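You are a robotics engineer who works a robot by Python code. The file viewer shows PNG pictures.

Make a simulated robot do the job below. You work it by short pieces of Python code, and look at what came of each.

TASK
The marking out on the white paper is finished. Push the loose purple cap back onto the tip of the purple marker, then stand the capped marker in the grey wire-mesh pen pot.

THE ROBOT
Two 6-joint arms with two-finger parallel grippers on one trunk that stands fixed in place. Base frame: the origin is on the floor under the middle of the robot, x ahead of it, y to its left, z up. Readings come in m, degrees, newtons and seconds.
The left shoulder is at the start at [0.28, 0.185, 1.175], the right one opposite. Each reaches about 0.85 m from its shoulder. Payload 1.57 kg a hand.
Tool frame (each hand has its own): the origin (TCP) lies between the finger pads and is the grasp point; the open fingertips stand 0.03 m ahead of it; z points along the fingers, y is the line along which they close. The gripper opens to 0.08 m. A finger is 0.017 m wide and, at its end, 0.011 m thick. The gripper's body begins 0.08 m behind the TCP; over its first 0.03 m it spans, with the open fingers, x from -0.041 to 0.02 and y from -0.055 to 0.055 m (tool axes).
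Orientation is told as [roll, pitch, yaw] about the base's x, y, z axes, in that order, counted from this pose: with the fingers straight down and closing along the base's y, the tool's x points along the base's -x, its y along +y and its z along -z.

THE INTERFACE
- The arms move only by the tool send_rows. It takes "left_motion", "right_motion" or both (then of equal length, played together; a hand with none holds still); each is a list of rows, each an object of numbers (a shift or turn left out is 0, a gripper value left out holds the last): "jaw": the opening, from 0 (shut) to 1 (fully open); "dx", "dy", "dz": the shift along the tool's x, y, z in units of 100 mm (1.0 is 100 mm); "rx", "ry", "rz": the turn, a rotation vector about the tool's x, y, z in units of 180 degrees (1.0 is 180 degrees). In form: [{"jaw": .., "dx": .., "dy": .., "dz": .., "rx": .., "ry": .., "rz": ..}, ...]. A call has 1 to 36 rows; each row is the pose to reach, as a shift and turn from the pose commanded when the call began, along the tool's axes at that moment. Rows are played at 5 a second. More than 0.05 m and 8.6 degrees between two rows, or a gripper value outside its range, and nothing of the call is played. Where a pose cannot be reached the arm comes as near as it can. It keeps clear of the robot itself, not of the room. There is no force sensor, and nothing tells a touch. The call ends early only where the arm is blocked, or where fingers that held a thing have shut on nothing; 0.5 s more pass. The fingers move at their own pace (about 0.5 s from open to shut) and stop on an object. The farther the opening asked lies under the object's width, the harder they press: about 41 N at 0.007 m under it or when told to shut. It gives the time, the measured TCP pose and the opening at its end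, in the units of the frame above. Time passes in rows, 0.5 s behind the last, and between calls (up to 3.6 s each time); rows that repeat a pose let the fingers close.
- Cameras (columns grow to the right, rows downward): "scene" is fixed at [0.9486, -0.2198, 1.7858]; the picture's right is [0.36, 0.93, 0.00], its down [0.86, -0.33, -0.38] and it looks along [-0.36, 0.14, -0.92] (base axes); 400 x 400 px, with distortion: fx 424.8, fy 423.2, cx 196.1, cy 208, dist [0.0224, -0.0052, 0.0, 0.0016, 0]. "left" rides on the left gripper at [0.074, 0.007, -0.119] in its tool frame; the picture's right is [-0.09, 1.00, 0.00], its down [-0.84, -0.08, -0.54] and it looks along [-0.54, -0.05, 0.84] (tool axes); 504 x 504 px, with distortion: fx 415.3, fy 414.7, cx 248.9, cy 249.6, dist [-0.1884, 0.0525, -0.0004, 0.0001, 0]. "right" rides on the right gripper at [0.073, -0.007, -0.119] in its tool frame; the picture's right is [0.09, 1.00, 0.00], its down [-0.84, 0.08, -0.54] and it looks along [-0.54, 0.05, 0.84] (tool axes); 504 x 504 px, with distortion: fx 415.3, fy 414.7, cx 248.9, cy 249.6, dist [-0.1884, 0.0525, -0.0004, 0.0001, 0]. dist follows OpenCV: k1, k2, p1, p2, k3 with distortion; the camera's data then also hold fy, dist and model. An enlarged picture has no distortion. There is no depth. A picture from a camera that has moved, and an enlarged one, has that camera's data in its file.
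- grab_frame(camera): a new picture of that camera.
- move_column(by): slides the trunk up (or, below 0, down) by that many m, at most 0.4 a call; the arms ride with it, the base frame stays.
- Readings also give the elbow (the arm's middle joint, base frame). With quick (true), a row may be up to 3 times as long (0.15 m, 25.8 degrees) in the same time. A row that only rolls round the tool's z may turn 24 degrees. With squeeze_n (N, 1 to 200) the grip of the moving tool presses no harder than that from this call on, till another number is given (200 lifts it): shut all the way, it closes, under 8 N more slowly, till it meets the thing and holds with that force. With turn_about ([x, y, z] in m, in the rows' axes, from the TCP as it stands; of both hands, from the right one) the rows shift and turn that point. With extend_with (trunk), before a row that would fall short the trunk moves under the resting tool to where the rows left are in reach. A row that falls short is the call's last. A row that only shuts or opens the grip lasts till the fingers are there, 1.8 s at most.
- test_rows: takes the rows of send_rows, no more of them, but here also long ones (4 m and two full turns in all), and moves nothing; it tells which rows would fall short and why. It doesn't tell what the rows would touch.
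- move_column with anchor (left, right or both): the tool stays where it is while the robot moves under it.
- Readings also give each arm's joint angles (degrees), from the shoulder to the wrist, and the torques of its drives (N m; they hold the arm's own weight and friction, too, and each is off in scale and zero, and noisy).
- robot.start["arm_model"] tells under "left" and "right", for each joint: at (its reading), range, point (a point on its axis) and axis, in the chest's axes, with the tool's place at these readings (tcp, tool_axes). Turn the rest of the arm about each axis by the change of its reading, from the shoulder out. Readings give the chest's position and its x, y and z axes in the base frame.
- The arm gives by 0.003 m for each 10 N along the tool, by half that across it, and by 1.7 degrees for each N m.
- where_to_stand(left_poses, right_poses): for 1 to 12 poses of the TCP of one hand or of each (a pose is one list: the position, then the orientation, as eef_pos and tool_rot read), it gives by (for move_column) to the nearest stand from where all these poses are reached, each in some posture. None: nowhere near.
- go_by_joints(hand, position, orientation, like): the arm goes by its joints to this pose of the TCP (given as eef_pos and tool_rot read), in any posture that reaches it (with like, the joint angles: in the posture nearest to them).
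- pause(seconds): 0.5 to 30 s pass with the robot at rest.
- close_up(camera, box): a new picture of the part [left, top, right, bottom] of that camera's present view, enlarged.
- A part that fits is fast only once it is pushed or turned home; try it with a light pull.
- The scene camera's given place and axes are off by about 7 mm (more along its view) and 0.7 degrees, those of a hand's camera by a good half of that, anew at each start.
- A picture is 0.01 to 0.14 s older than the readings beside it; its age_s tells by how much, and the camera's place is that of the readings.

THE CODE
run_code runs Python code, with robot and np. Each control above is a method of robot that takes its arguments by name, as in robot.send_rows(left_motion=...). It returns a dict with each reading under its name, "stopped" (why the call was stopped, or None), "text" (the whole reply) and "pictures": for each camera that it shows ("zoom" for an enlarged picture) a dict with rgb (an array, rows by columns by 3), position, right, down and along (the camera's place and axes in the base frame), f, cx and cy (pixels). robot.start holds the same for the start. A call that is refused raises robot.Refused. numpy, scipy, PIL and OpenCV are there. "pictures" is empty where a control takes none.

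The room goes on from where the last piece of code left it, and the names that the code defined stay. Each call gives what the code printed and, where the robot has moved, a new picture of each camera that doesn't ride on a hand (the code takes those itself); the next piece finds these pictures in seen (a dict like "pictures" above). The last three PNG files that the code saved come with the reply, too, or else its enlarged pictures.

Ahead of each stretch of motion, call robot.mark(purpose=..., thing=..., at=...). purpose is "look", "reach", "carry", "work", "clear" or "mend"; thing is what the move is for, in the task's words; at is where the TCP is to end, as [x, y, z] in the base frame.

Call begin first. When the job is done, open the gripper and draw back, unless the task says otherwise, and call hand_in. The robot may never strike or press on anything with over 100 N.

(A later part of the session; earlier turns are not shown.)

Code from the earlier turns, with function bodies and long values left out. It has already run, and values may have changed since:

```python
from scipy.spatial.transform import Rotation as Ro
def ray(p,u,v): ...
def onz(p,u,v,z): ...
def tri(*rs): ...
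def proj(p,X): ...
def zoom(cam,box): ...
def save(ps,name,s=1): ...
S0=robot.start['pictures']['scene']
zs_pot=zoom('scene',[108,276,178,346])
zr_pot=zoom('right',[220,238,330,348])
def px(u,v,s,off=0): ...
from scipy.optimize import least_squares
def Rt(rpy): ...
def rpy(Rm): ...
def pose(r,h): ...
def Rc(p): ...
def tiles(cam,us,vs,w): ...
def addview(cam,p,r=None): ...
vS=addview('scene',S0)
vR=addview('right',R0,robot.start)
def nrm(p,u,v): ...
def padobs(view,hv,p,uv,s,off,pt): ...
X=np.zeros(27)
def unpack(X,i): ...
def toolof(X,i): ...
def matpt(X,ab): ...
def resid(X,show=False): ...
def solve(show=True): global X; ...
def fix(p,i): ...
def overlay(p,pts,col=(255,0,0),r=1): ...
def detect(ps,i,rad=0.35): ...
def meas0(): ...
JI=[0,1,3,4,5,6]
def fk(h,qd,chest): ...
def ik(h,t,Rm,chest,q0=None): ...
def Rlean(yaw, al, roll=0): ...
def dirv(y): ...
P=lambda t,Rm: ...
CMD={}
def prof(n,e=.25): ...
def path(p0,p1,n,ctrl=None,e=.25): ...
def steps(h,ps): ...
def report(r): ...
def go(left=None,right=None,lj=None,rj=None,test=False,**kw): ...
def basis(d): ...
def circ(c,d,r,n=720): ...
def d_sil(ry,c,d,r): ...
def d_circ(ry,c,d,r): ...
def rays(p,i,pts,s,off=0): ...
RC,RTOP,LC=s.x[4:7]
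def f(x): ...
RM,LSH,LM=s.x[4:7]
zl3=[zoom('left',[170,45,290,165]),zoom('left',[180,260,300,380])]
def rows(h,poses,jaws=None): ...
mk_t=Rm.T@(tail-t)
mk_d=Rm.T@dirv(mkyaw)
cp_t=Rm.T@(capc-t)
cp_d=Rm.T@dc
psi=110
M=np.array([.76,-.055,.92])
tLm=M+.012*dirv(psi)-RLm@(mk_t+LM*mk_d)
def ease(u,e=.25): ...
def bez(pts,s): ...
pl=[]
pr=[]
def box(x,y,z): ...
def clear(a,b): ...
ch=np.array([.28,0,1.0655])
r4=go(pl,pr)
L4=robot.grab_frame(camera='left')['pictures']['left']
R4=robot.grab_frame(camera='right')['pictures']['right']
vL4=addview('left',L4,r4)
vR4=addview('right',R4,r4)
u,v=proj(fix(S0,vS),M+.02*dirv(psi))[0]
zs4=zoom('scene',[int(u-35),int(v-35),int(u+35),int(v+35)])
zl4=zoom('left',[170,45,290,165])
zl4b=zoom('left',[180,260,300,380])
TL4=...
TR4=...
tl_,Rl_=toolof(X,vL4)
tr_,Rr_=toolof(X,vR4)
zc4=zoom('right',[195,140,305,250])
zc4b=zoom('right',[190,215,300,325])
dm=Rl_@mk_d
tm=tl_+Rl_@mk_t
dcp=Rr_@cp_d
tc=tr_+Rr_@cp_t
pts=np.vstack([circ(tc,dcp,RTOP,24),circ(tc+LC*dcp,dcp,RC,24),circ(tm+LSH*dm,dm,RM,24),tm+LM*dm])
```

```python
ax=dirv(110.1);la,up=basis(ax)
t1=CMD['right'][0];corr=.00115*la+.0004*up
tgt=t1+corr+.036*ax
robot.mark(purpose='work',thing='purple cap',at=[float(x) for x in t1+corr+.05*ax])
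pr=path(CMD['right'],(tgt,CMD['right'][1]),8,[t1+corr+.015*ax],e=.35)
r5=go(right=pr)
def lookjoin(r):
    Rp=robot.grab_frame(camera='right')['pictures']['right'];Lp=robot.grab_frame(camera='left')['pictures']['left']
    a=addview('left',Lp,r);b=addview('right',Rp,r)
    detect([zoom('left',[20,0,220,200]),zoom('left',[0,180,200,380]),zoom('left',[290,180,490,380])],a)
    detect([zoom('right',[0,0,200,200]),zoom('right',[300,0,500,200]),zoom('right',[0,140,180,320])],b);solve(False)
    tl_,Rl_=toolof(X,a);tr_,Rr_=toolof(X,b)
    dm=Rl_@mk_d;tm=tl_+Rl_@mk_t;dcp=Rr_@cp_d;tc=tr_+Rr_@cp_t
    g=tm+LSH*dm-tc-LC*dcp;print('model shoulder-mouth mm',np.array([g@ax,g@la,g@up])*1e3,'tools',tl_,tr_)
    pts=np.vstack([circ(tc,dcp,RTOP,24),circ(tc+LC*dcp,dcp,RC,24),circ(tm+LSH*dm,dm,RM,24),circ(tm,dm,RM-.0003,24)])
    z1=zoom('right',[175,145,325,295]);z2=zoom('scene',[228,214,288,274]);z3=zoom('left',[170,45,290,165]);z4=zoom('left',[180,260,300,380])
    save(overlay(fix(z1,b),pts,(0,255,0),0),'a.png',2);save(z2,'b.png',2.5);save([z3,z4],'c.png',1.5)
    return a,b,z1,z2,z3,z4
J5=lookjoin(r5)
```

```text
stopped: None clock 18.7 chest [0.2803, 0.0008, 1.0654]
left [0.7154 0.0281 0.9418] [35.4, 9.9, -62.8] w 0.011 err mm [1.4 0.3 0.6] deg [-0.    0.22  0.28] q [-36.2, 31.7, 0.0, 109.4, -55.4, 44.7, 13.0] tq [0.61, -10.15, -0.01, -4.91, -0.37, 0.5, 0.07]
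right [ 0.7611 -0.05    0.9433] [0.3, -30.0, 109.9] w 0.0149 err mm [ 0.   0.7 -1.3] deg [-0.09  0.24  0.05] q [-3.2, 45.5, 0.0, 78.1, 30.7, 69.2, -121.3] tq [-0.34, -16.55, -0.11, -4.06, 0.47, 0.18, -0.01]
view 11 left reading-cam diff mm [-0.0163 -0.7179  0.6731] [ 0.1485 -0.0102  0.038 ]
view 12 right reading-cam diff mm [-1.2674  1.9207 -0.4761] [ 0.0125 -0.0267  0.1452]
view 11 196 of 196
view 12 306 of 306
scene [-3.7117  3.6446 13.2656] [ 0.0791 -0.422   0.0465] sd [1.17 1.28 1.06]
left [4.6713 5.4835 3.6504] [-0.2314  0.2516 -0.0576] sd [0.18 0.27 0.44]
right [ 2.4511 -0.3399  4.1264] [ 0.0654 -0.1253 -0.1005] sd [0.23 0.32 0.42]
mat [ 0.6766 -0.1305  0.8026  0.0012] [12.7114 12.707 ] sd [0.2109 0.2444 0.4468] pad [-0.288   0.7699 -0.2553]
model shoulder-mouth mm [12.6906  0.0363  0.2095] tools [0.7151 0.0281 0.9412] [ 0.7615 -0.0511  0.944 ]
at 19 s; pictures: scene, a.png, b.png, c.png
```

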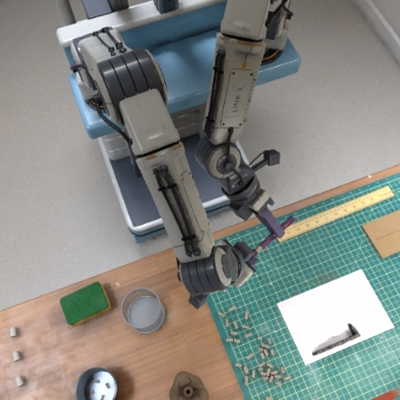

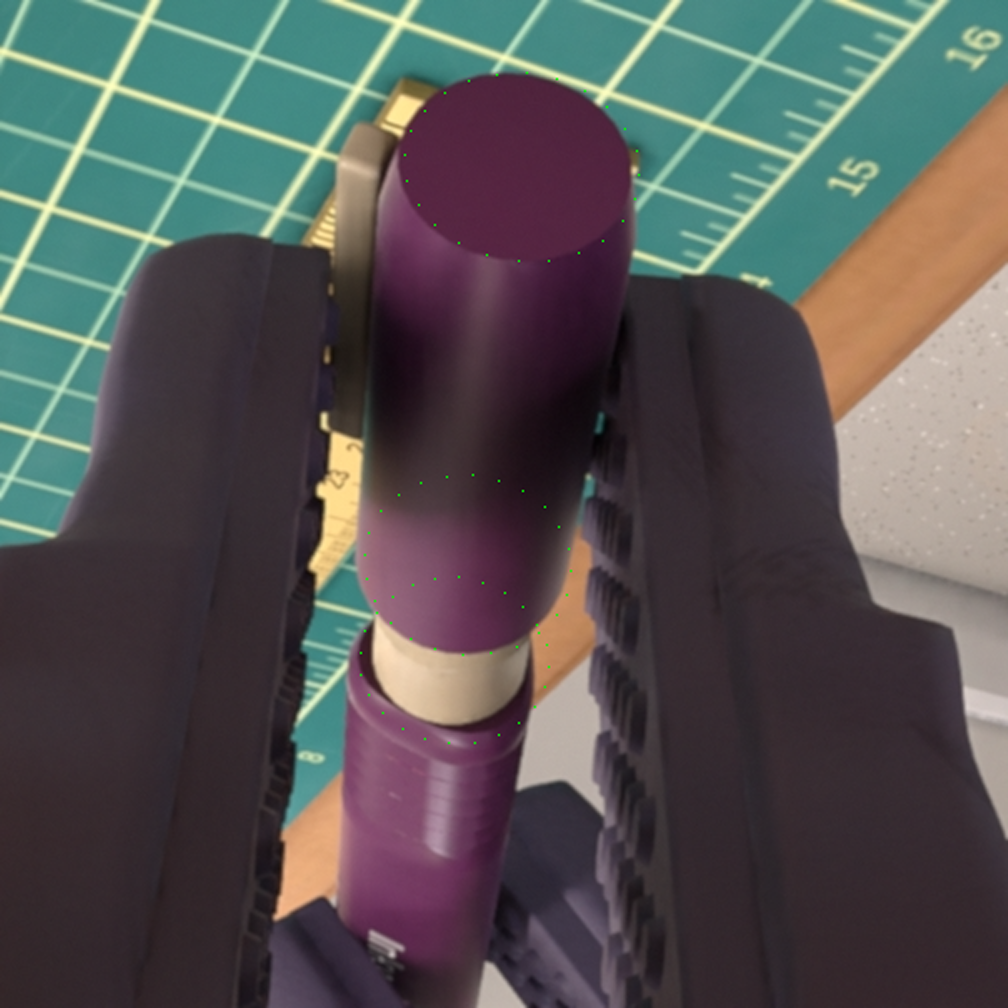

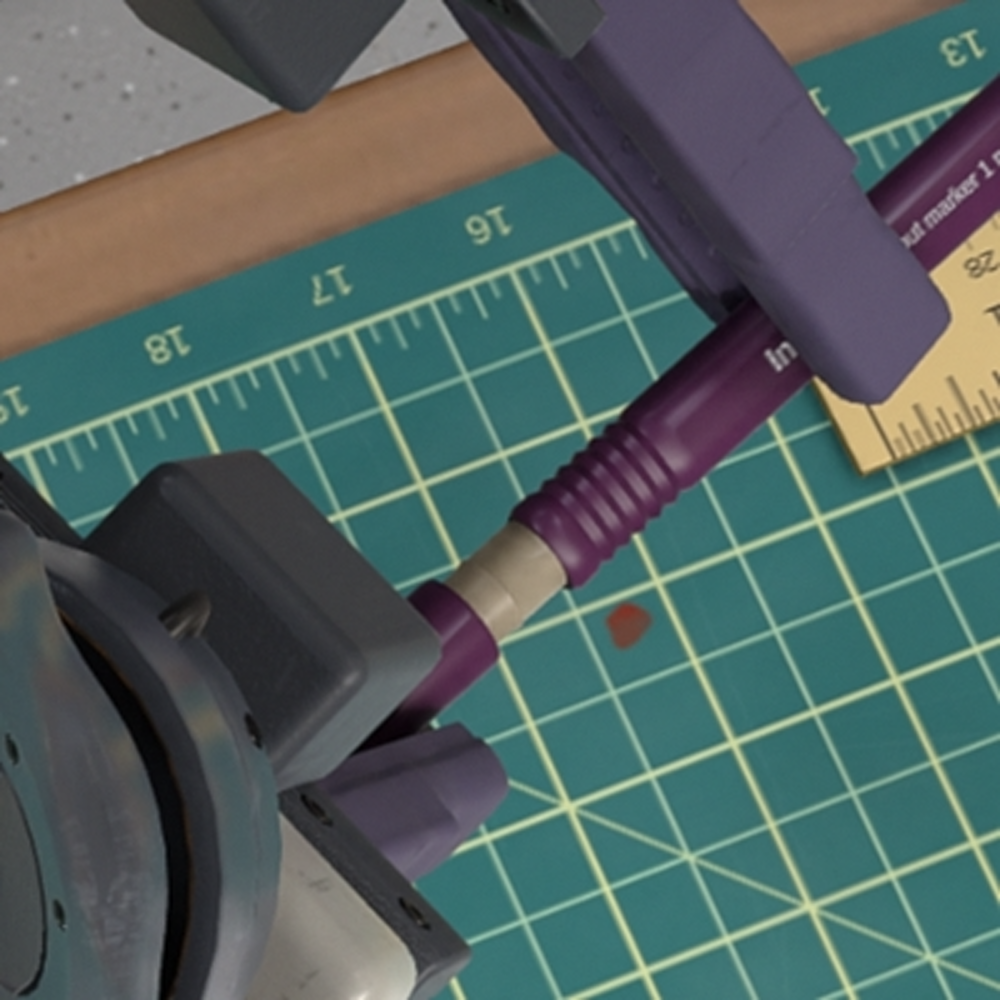

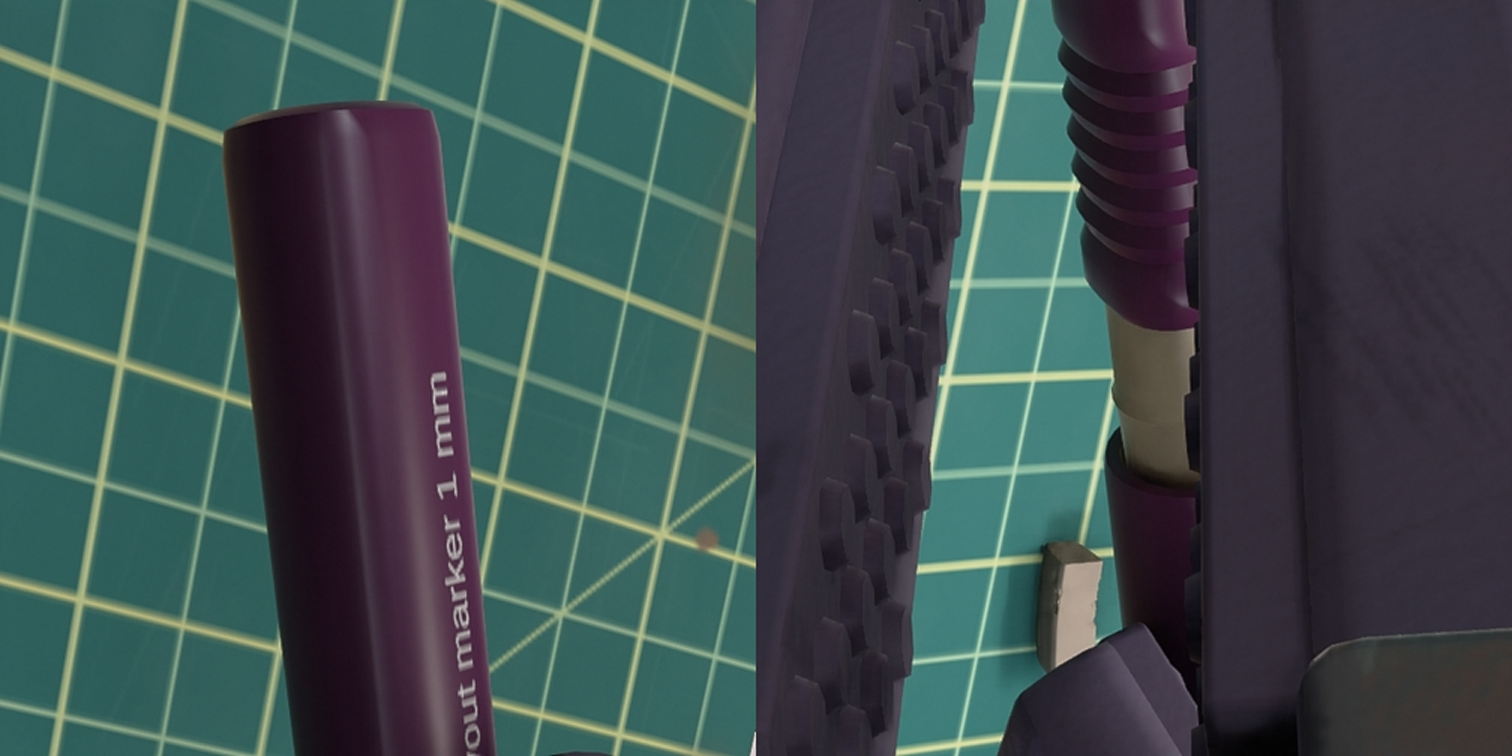

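```python
t5=CMD['right'][0]+.0005*la+.0002*up;RRm=CMD['right'][1]
robot.mark(purpose='work',thing='purple cap',at=[float(x) for x in t5+.0127*ax])
pr=path(CMD['right'],(t5+.0197*ax,RRm),7,[t5+.008*ax],e=.35)
r6=go(right=pr)
J6=lookjoin(r6)
def force(h,ra,rb):
    q=np.array(rb[h+'_joint angles']);J=[]
    for j in JI:
        dq=np.zeros(7);dq[j]=.01;f=lambda q:(lambda t,R_,_:t+R_@[0,0,.026])(*fk(h,q,ch));J.append((f(q+dq)-f(q))/np.radians(.01))
    dt=(np.array(rb[h+'_joint torques'])-ra[h+'_joint torques'])[JI];F=np.linalg.lstsq(np.array(J),dt,rcond=None)[0];return np.array([F@ax,F@la,F@up])
print(force('left',r5,r6),force('right',r5,r6))
```

```text
stopped: None clock 20.3 chest [0.2803, 0.0008, 1.0654]
left [0.7148 0.0296 0.9425] [35.5, 10.0, -62.6] w 0.011 err mm [0.8 1.8 1.3] deg [0.13 0.17 0.47] q [-36.0, 31.5, 0.0, 109.9, -55.8, 44.8, 13.4] tq [-2.85, -10.03, -0.01, -6.92, -0.45, -2.15, -0.13]
right [ 0.7565 -0.036   0.944 ] [0.2, -29.5, 110.1] w 0.0149 err mm [ 1.7 -4.  -0.8] deg [-0.53 -0.01  0.2 ] q [-5.1, 44.6, 0.0, 79.6, 30.9, 67.6, -120.0] tq [-4.4, -17.41, -0.12, -4.45, 2.23, 1.05, 0.12]
view 13 left reading-cam diff mm [ 0.3376 -2.2411  1.5611] [0.0308 0.018  0.079 ]
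view 14 right reading-cam diff mm [-0.1679 -0.1357  0.8035] [0.0138 0.0889 0.0081]
view 13 197 of 197
view 14 293 of 293
scene [-3.6997  3.8182 13.333 ] [ 0.0816 -0.4244  0.0476] sd [1.16 1.27 1.04]
left [4.6412 5.3856 3.71  ] [-0.2375  0.2527 -0.0457] sd [0.17 0.26 0.42]
right [ 2.4391 -0.3293  4.1375] [ 0.0681 -0.1192 -0.0996] sd [0.22 0.31 0.4 ]
mat [ 0.6767 -0.1306  0.8025  0.0012] [12.7104 12.7061] sd [0.2038 0.2382 0.4254] pad [-0.288   0.7726 -0.1931]
model shoulder-mouth mm [-0.1703  0.1625  0.5174] tools [0.7143 0.0312 0.9416] [ 0.7562 -0.0356  0.9442]
[-8.9929 -0.7202 -2.8492] [8.1149 1.4314 2.1613]
at 20 s; pictures: scene, a.png, b.png, c.png
```

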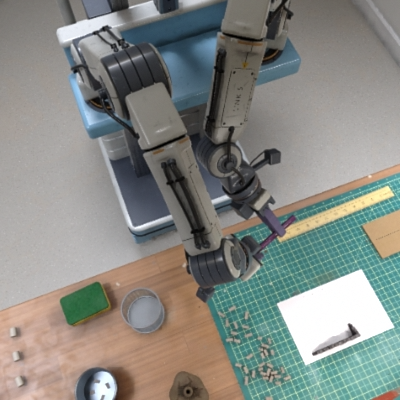

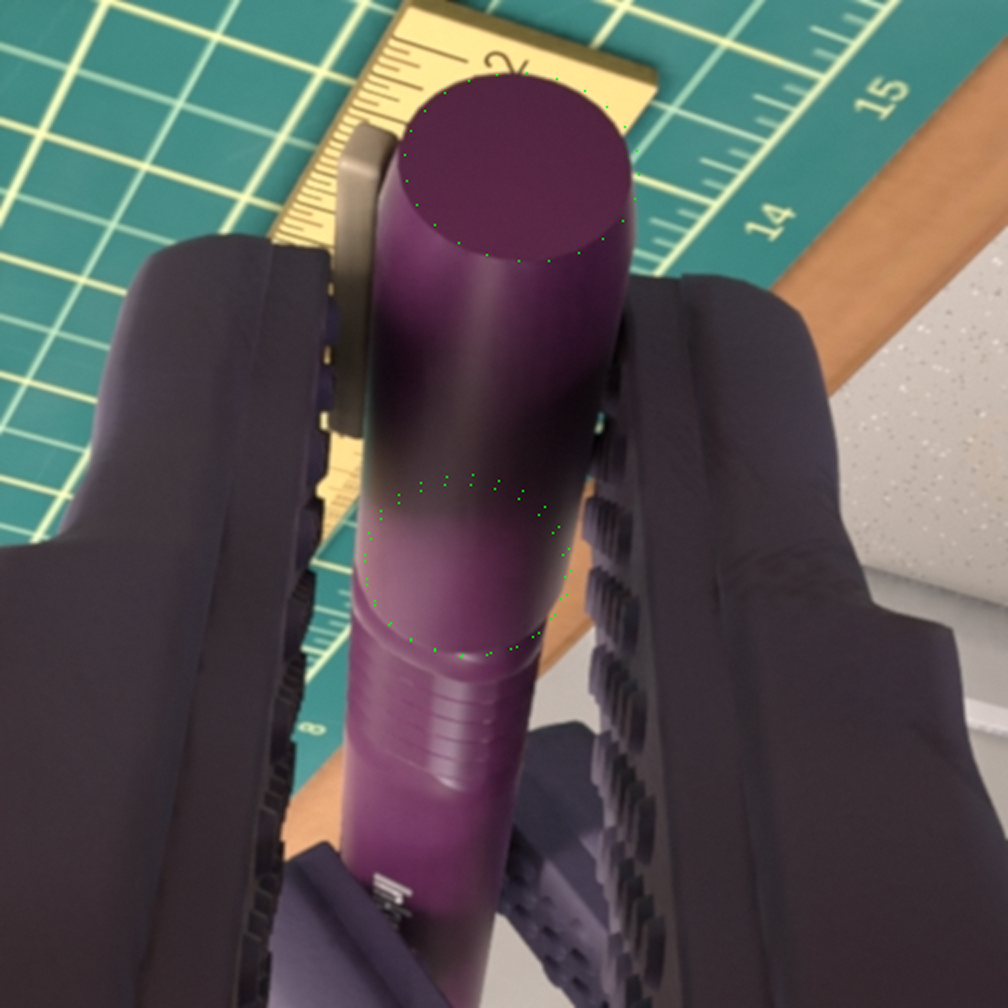

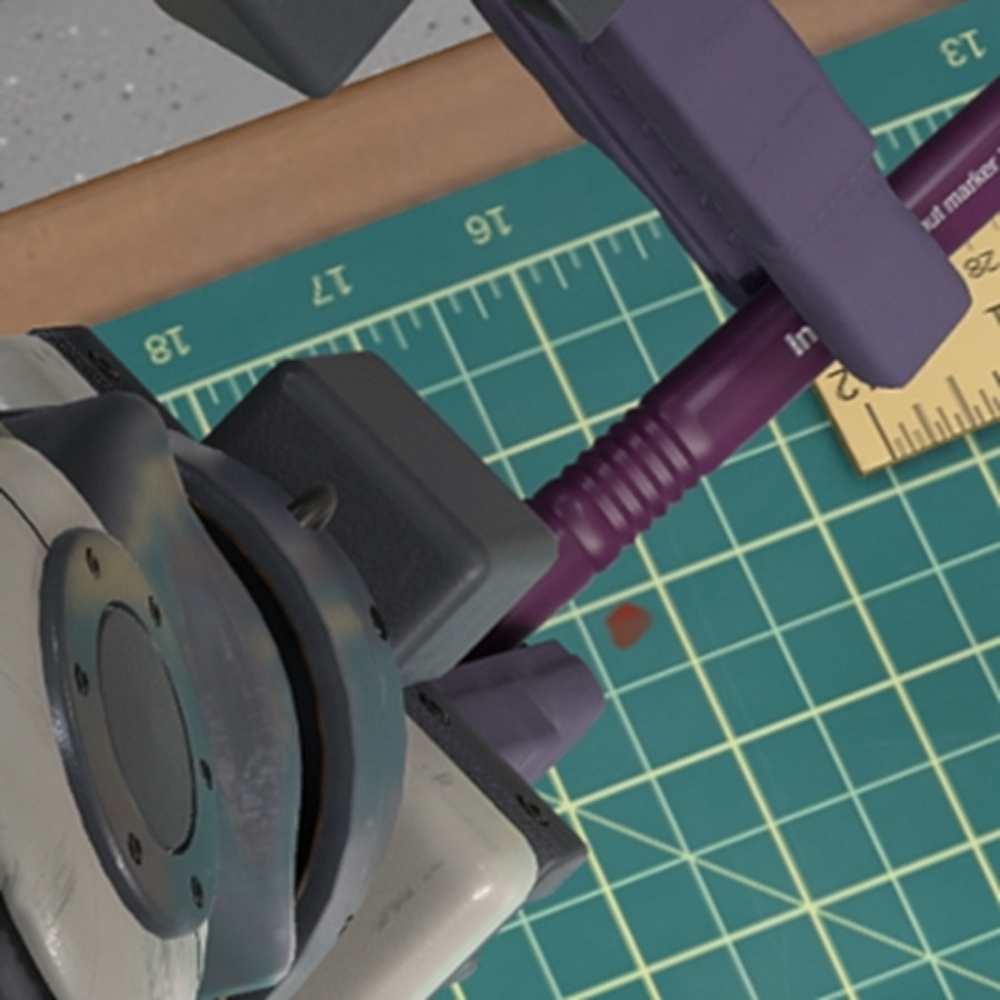

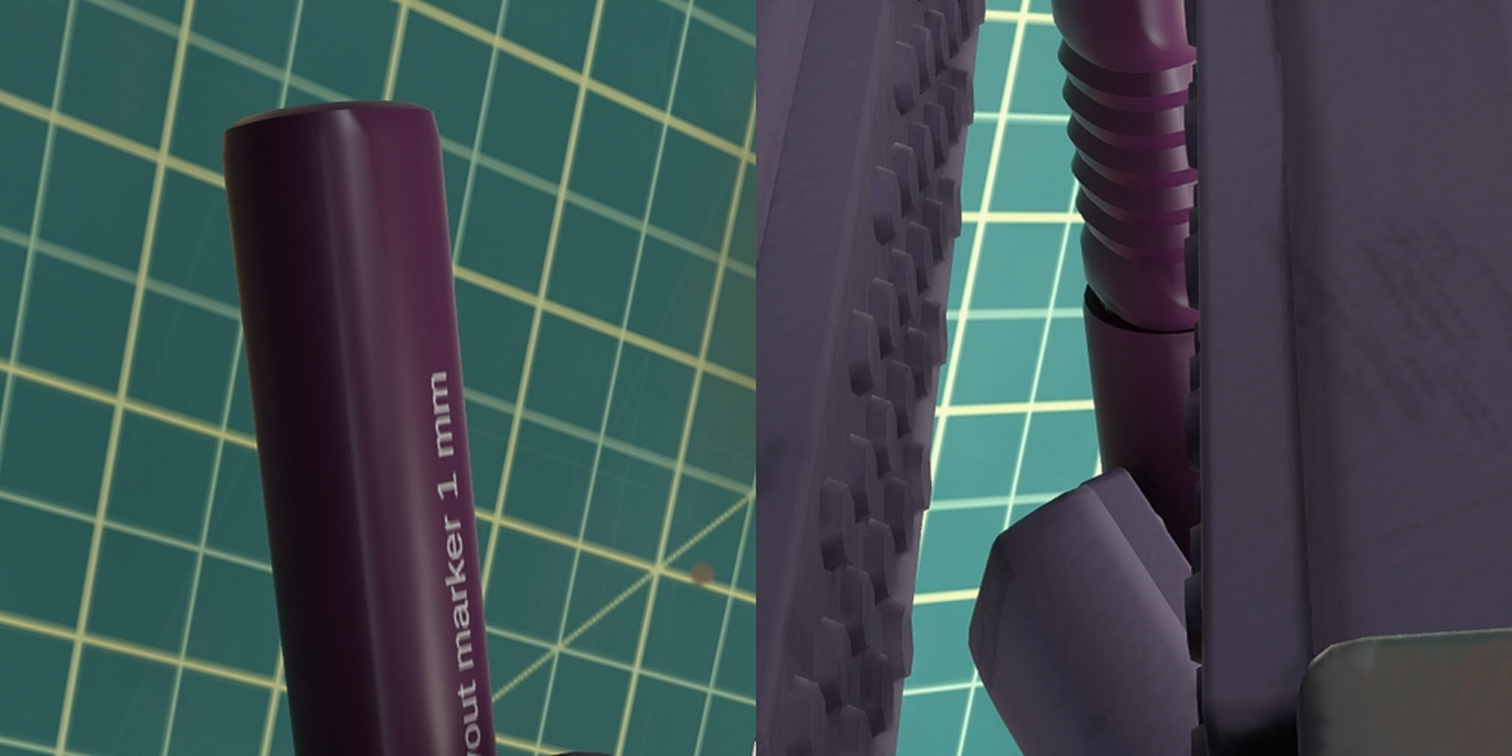

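```python
seam6=zoom('left',[215,285,265,335]);q=dict(seam6);q['rgb']=(255*(seam6['rgb']/255.)**.6).astype(np.uint8);save(q,'a.png',2)
# gap from the left camera, in its own frame: cap rim now against cap rim / shoulder in the marker's model
tl_,Rl_=toolof(X,J6[0]);dm=Rl_@mk_d;tm=tl_+Rl_@mk_t
for n,a,r in[('rim',(1180,333),RC),('rim',(1130,328),RC),('shoulder',(1180,330),RM-.0005)]:
    ry=rays(J6[5],J6[0],[a],1.5,756)[0]
    ss=np.linspace(LSH-.004,LSH+.004,81);print(n,(ss[np.argmin([abs(d_circ(ry,tm+s*dm,dm,r)) for s in ss])]-LSH)*1e3)
save(zoom('scene',[250,234,276,260]),'b.png',2)
```

```text
rim -0.7000000000000062
rim -0.899999999999998
shoulder -0.5000000000000004
at 20 s; pictures: a.png, b.png
```

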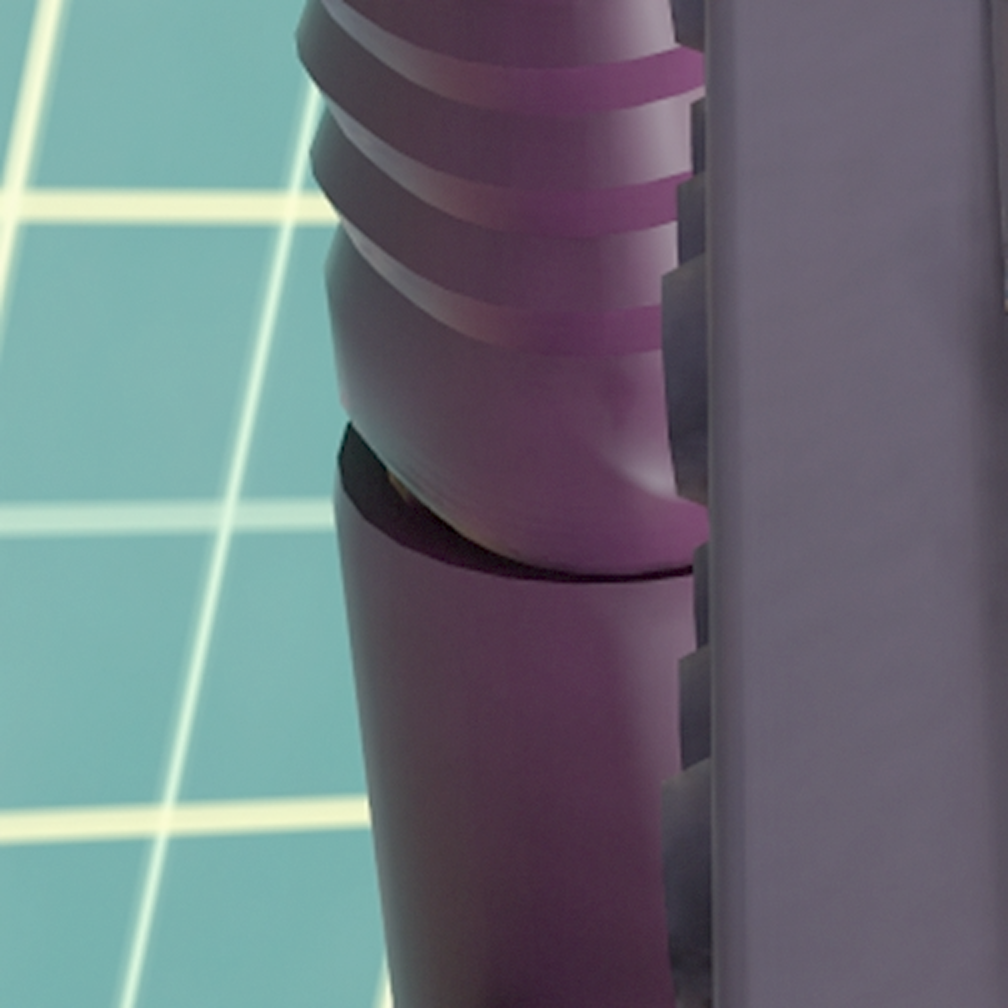

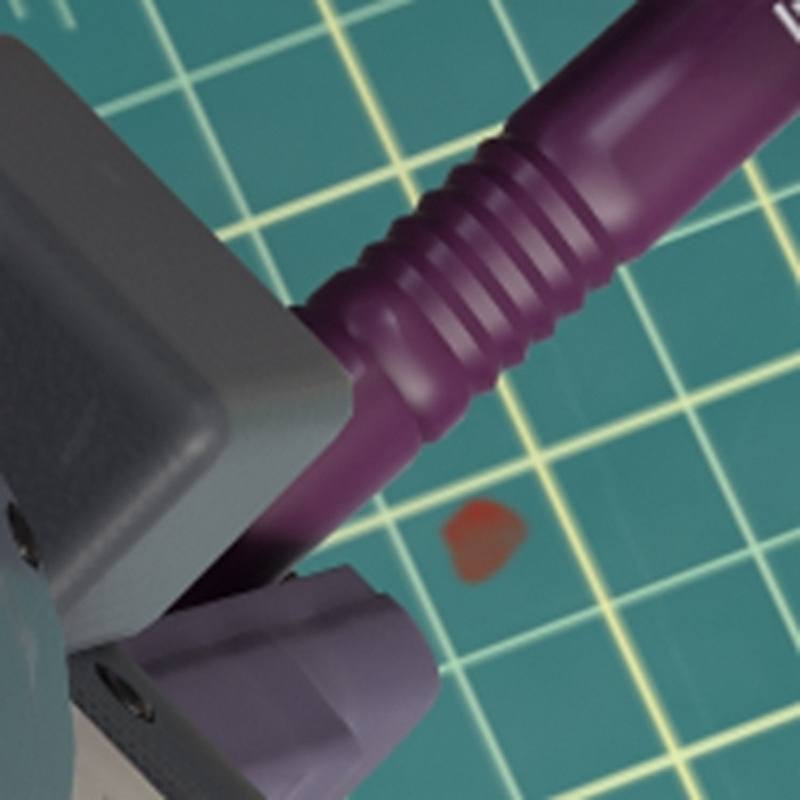

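```python
robot.mark(purpose='work',thing='purple cap',at=[float(x) for x in t5+.0097*ax])
r7=go(right=path(CMD['right'],(t5+.0097*ax,RRm),4,e=.35))
print(force('left',r5,r7),force('right',r5,r7))
J7=lookjoin(r7)
seam7=zoom('left',[215,285,265,335])
gam=lambda p:dict(p,rgb=(255*(p['rgb']/255.)**.6).astype(np.uint8))
save([gam(seam6),gam(seam7)],'b.png',1.5)
```

```text
stopped: None clock 21.5 chest [0.2803, 0.0008, 1.0654]
left [0.7149 0.0264 0.9418] [35.5, 9.8, -63.2] w 0.011 err mm [ 0.9 -1.4  0.6] deg [-0.05  0.08 -0.13] q [-36.2, 31.6, 0.0, 109.5, -55.7, 44.6, 13.0] tq [0.82, -9.28, -0.01, -3.5, -0.03, 1.27, -0.07]
right [ 0.7571 -0.04    0.9448] [0.5, -30.0, 110.1] w 0.0149 err mm [-1.1  1.4  0. ] deg [-0.15  0.41  0.35] q [-4.4, 45.0, 0.0, 79.0, 31.1, 68.5, -120.6] tq [1.86, -15.91, -0.14, -5.52, 0.36, -0.32, -0.01]
[ 2.5382 -2.1204 -0.633 ] [-4.0288  2.9295 -1.6685]
view 15 left reading-cam diff mm [ 0.0745 -0.4365 -0.0328] [ 0.0157 -0.0063  0.0521]
view 16 right reading-cam diff mm [-0.2888  0.9477  0.8002] [-0.0421  0.2225  0.1171]
view 15 197 of 197
view 16 306 of 306
scene [-3.7144  3.8687 13.5261] [ 0.0812 -0.4274  0.0461] sd [1.16 1.26 1.03]
left [4.6728 5.2806 3.8767] [-0.235   0.2548 -0.0564] sd [0.17 0.26 0.4 ]
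right [ 2.4628 -0.4299  4.2509] [ 0.064  -0.1227 -0.1074] sd [0.22 0.3  0.38]
mat [ 0.6767 -0.1307  0.8024  0.0013] [12.7095 12.7056] sd [0.1989 0.2329 0.4118] pad [-0.288   0.769  -0.0377]
model shoulder-mouth mm [-0.1397 -0.0377  0.3353] tools [0.7155 0.0273 0.9418] [ 0.7575 -0.04    0.9445]
at 22 s; pictures: scene, a.png, c.png, b.png
```

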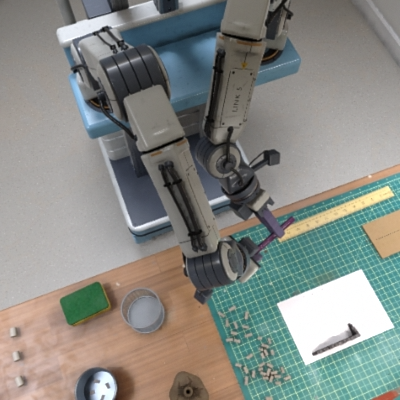

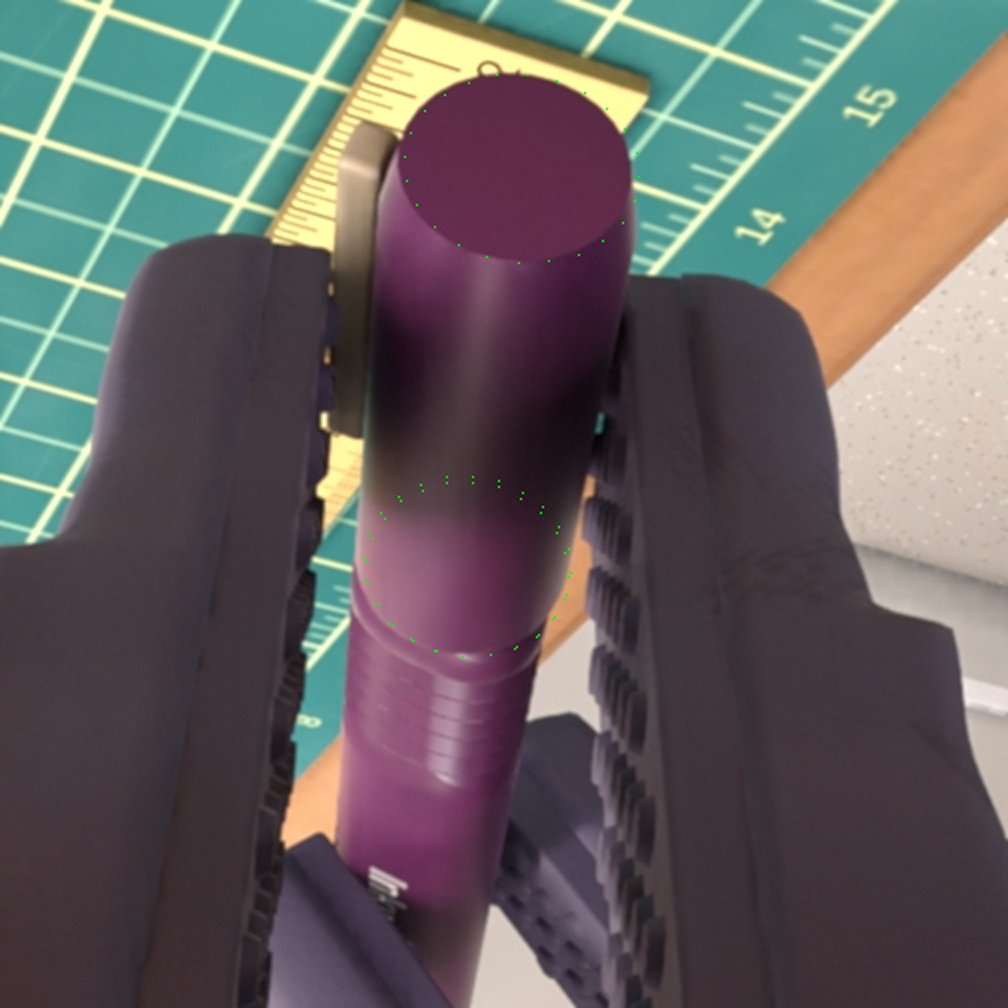

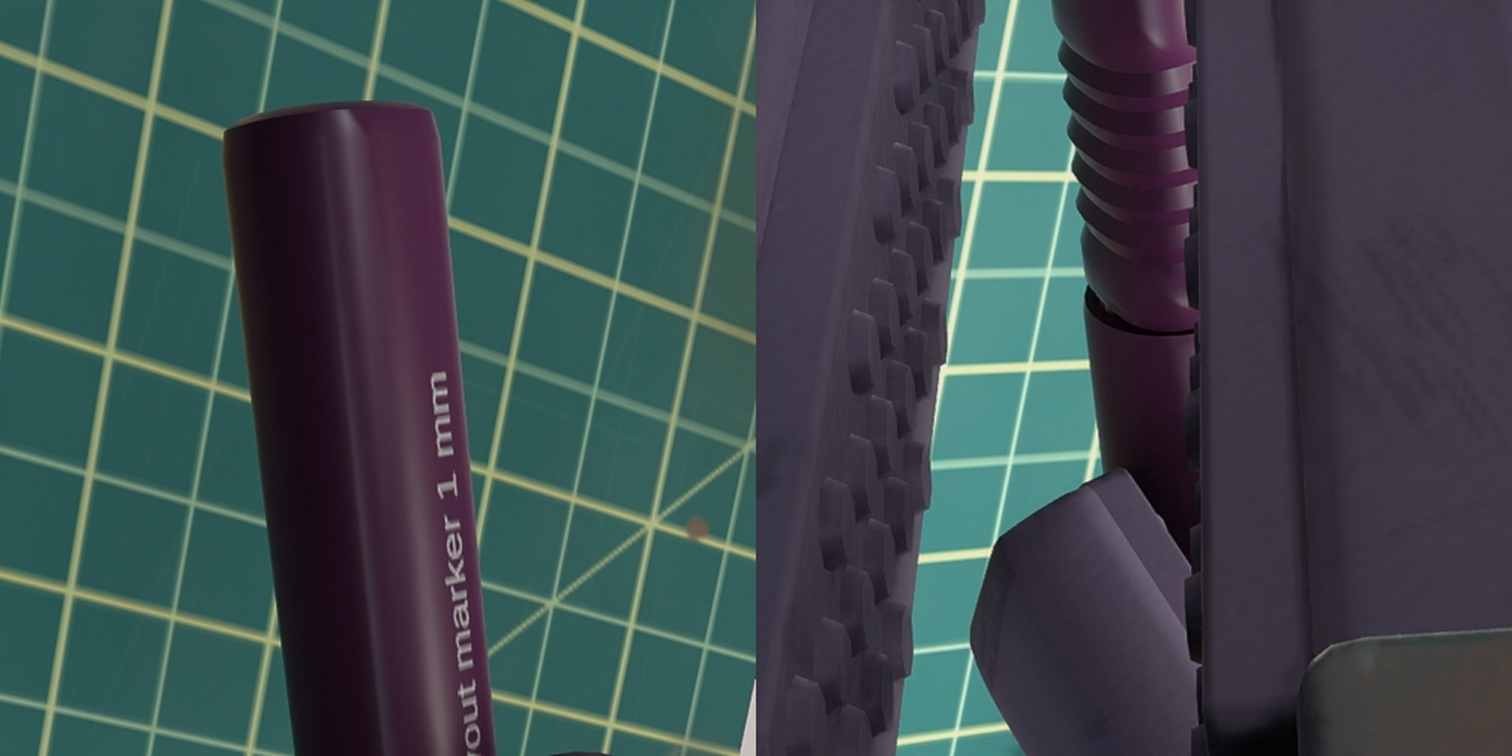

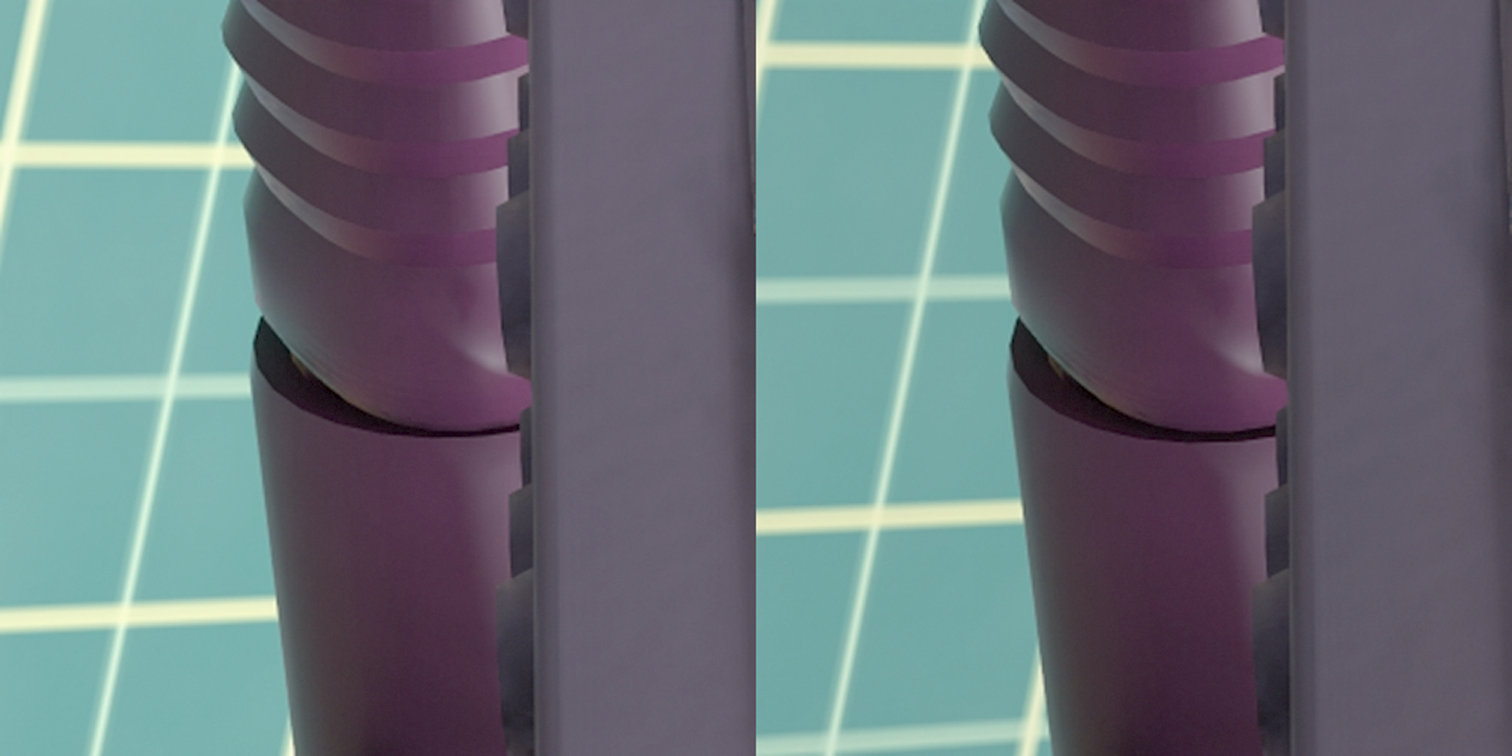

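```python
t0,R0l=CMD['left']
endL=(np.array([.64,.19,1.02]),Rlean(-45,0))
mv=[]
n=10;rv=Ro.from_matrix(R0l.T@endL[1]).as_rotvec()
for k in range(1,n+1):
    s=ease(k/n,.35);a=ease((k-1.5)/(n-1.5),.3)
    mv.append((bez([t0,t0-R0l[:,2]*.09,endL[0]+[.02,-.1,0],endL[0]],s),R0l@Ro.from_rotvec(rv*a).as_matrix()))
pl=[CMD['left']]+mv
print([round(clear(p,CMD['right']),3) for p in pl])
robot.mark(purpose='clear',thing='purple marker',at=[float(x) for x in endL[0]])
if 'every row is in reach' in go(pl,test=True):
    r8=go(pl,lj=[.05]*len(pl))
    R8=robot.grab_frame(camera='right')['pictures']['right'];v8=addview('right',R8,r8)
    z=zoom('right',[140,145,340,345]);tr_,Rr_=toolof(X,v8);LT=LC+LSH-.0003
    cp_t[1]=.0011
    pts=circ(tr_+Rr_@(cp_t+LT*cp_d),Rr_@cp_d,RM,24)
    z2=zoom('scene',[235,195,315,275])
    save([overlay(fix(z,v8),pts,(0,255,0),0),overlay(fix(z2,vS),pts,(0,255,0),0)],'a.png',1.7)
save(zs_pot,'b.png',2.5);save(zr_pot,'c.png',2)
```

```text
[np.float64(0.039), np.float64(0.039), np.float64(0.04), np.float64(0.05), np.float64(0.069), np.float64(0.096), np.float64(0.127), np.float64(0.162), np.float64(0.193), np.float64(0.215), np.float64(0.223)]
left 11 (np.float64(0.03959032027664872), np.float64(6.9245866856720895))
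every row is in reach
stopped: None clock 24.5 chest [0.2803, 0.0008, 1.0654]
left [0.6423 0.1912 1.0205] [-0.1, -0.1, -45.0] w 0.0505 err mm [2.3 1.2 0.5] deg [-0.14 -0.   -0.  ] q [1.0, 11.4, 0.0, 112.9, 0.2, 55.6, -46.2] tq [1.06, -6.95, -0.03, -6.24, 0.0, 0.17, 0.02]
right [ 0.7593 -0.0409  0.9447] [0.2, -30.0, 109.9] w 0.0149 err mm [ 1.1  0.5 -0.1] deg [-0.06  0.16  0.  ] q [-4.3, 45.1, 0.0, 78.8, 31.1, 68.4, -120.6] tq [-0.13, -15.7, -0.19, -4.61, 0.43, 0.3, -0.02]
view 17 right reading-cam diff mm [0.4396 1.3438 0.7352] [ 0.0836 -0.0823  0.1061]
at 24 s; pictures: scene, a.png, b.png, c.png
```

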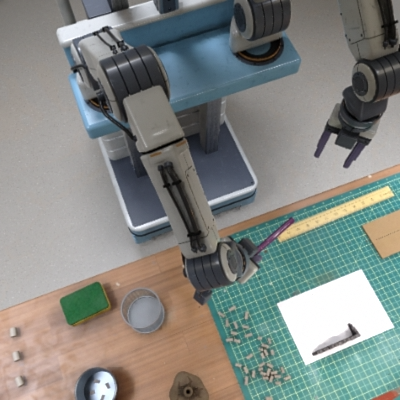

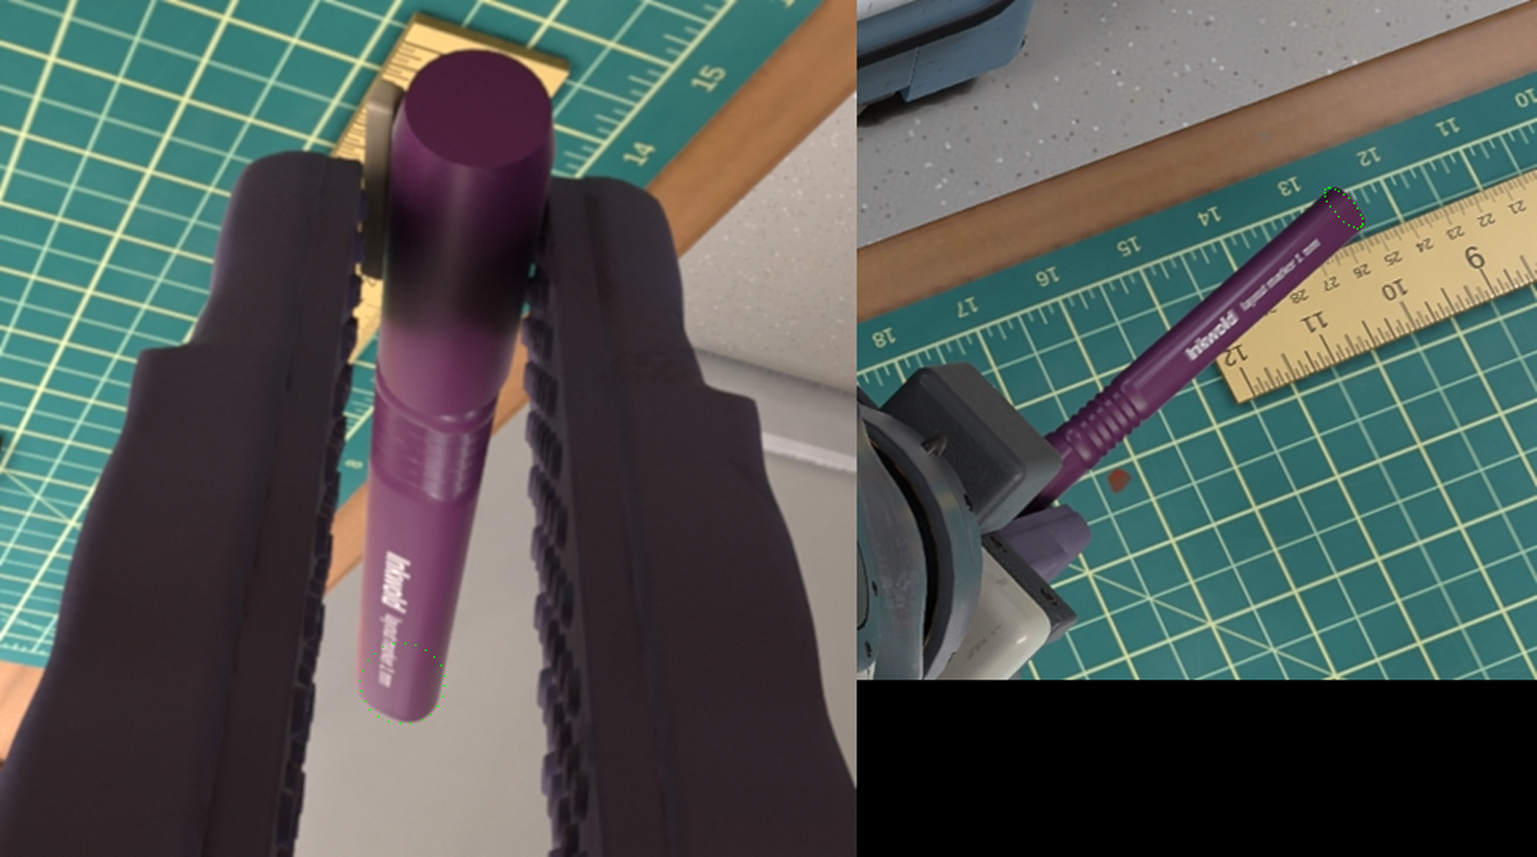

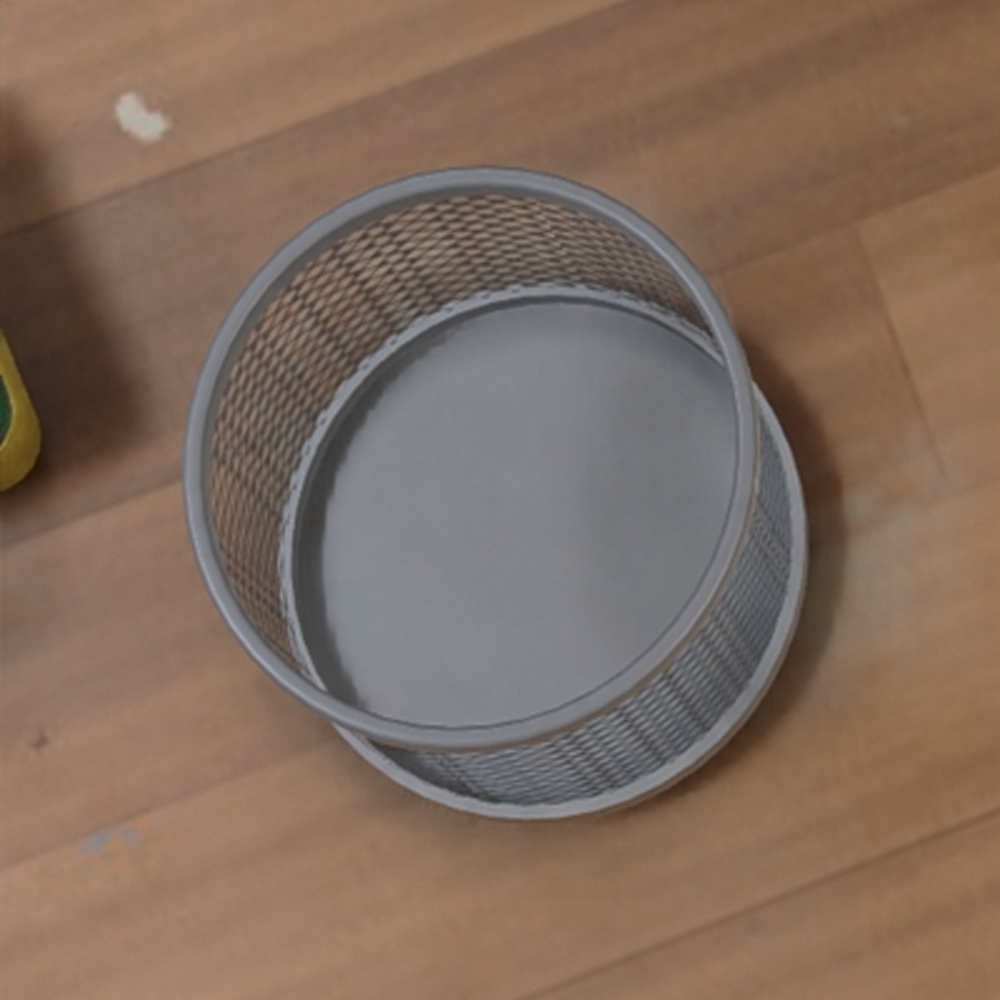

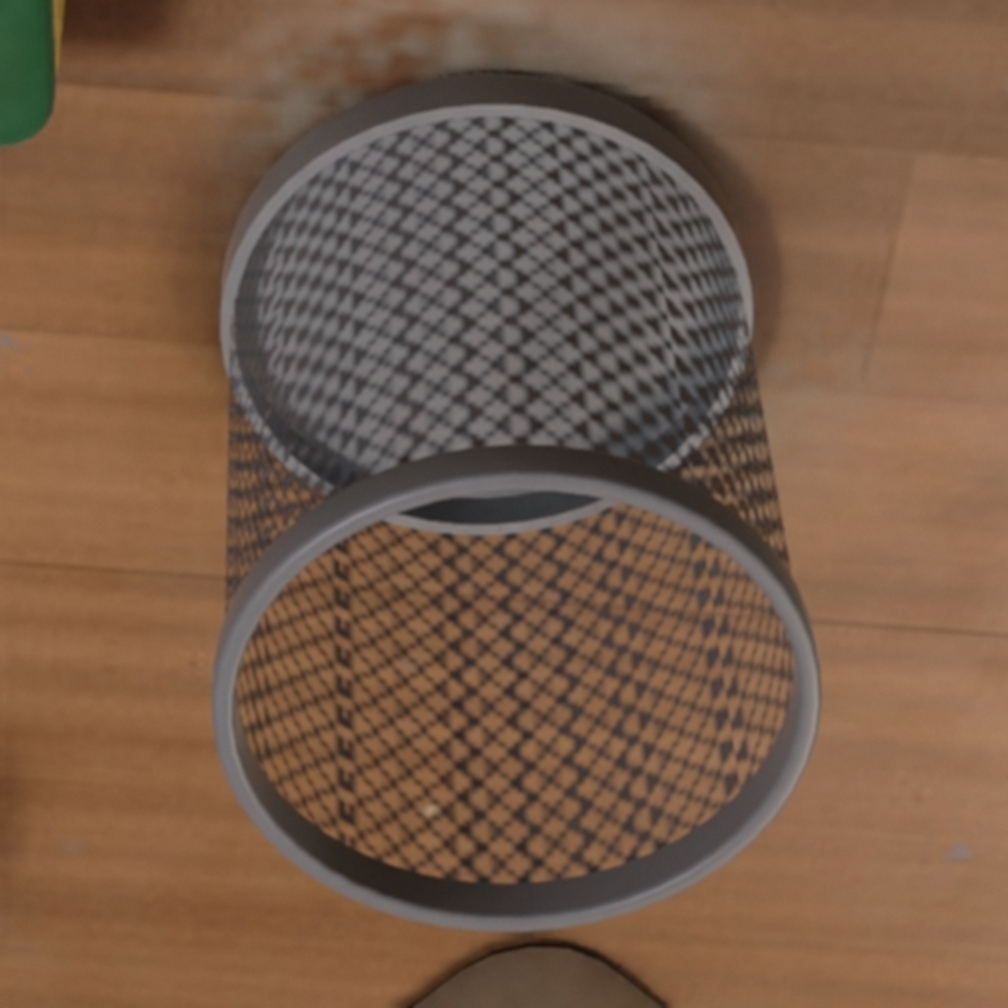

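```python
Z=np.array([0,0,1.])
def fitc(rs,x0):
    def f(x): return [np.linalg.norm((o+v*(x[2]-o[2])/v[2])[:2]-x[:2])-x[3] for o,v in rs]
    s=least_squares(f,x0,x_scale=1e-3);return s.x,np.abs(s.fun).max()
rim=rays(zs_pot,vS,[(182,480),(485,166),(756,440),(440,752),(265,258),(668,238),(250,664)],2.5)+rays(zr_pot,vR,[(212,700),(821,690),(505,930),(300,863),(720,860)],2)
pot,e=fitc(rim,[.77,-.28,.9,.04]);print('rim',pot,e)
ring=rays(zs_pot,vS,[(807,545),(530,819),(735,730)],2.5)+rays(zr_pot,vR,[(221,325),(754,310),(490,104),(480,535)],2)
print('ring top',fitc(ring,[.77,-.28,.81,.04]))
def zat(ry,rad,far):
    o,v=ry;zs=np.linspace(.79,.91,1201);p=o+v*((zs-o[2])/v[2])[:,None];d=np.abs(np.linalg.norm(p[:,:2]-pot[:2],axis=1)-rad);d[((p[:,:2]-pot[:2])@v[:2]>0)!=far]=1;return zs[d.argmin()]
print('outer bottom',zat(rays(zr_pot,vR,[(490,72)],2)[0],pot[3],False),'floor edge',zat(rays(zr_pot,vR,[(485,496)],2)[0],pot[3]-.0025,True),'ring inner top',zat(rays(zr_pot,vR,[(482,524)],2)[0],pot[3]-.0025,True))
TH=20;PY=105;dp=dirv(PY)
RP=Rlean(PY,30-(90-TH));tail_t=cp_t+LT*cp_d
tailP=np.array([pot[0],pot[1],.8055])+dp*.004
tP=tailP-RP@tail_t;print('place',tP,RP@cp_d)
above=(tP+[0,0,.112],RP)
t1=CMD['right'][0]
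pr=path(CMD['right'],above,14,[(t1+above[0])/2+[0,0,.04],above[0]+[0,0,.04]],e=.3)
for t,Rm in pr[6:]: print(t+Rm@tail_t)
print(ik('right',tP,RP,ch,[0,40,0,80,-40,60,-60]))
robot.mark(purpose='carry',thing='capped purple marker',at=[float(x) for x in tP])
if 'every row is in reach' in go(right=pr+path(above,(tP,RP),6),test=True):
    r9=go(right=pr)
    R9=robot.grab_frame(camera='right')['pictures']['right'];v9=addview('right',R9,r9)
    u,v=proj(fix(R9,v9),pot[:3])[0];print(u,v)
    z9=zoom('right',[130,190,340,400])
    tr_,Rr_=toolof(X,v9)
    pts=np.vstack([circ(pot[:3],Z,pot[3],72),circ(np.r_[pot[:2],.801],Z,pot[3]-.0025,72),circ(tr_+Rr_@tail_t,Rr_@cp_d,RM,24)])
    save(R9,'a.png',1.5);save(overlay(fix(z9,v9),pts,(0,255,0),0),'b.png',2)
```

```text
rim [ 0.7693 -0.2823  0.8961  0.0411] 0.0005038435046349696
ring top (array([ 0.7697, -0.2817,  0.8089,  0.0411]), np.float64(0.0002444604090823671))
outer bottom 0.8007000000000001 floor edge 0.8027000000000001 ring inner top 0.8098000000000001
place [ 0.7749 -0.2992  0.9361] [-0.0886  0.3305 -0.9396]
[ 0.7395 -0.1309  0.9514]
[ 0.7454 -0.1685  0.9504]
[ 0.7513 -0.2028  0.9469]
[ 0.7571 -0.2329  0.9406]
[ 0.762  -0.2553  0.9326]
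[ 0.7653 -0.2687  0.9252]
[ 0.7674 -0.2758  0.9199]
[ 0.7682 -0.2784  0.9175]
(array([ -3.1913,  39.0458,   0.    ,  98.2227, -56.0653,  49.3143,
       -61.1677]), np.float64(2.798803145427141e-13))
right 20 (np.float64(0.040667019564563), np.float64(6.871601079357533))
every row is in reach
stopped: None clock 27.7 chest [0.2803, 0.0008, 1.0654]
left [0.6424 0.1913 1.0203] [-0.1, -0.1, -45.0] w 0.0505 err mm [2.4 1.3 0.3] deg [-0.14 -0.   -0.  ] q [1.0, 11.5, 0.0, 112.8, 0.2, 55.6, -46.1] tq [0.7, -7.23, 0.04, -5.87, -0.07, 0.07, 0.06]
right [ 0.7752 -0.2985  1.0477] [-0.1, 40.2, 105.1] w 0.0149 err mm [ 0.3  0.7 -0.4] deg [-0.17 -0.13  0.16] q [-3.2, 28.7, 0.0, 91.7, -46.8, 59.9, -77.2] tq [-0.39, -13.06, -0.18, -4.63, -0.69, 0.06, 0.01]
view 18 right reading-cam diff mm [-0.3285  2.6024  0.6193] [ 0.0871 -0.0727 -0.1403]
233.40667215658942 300.8297674429623
at 28 s; pictures: scene, a.png, b.png
```

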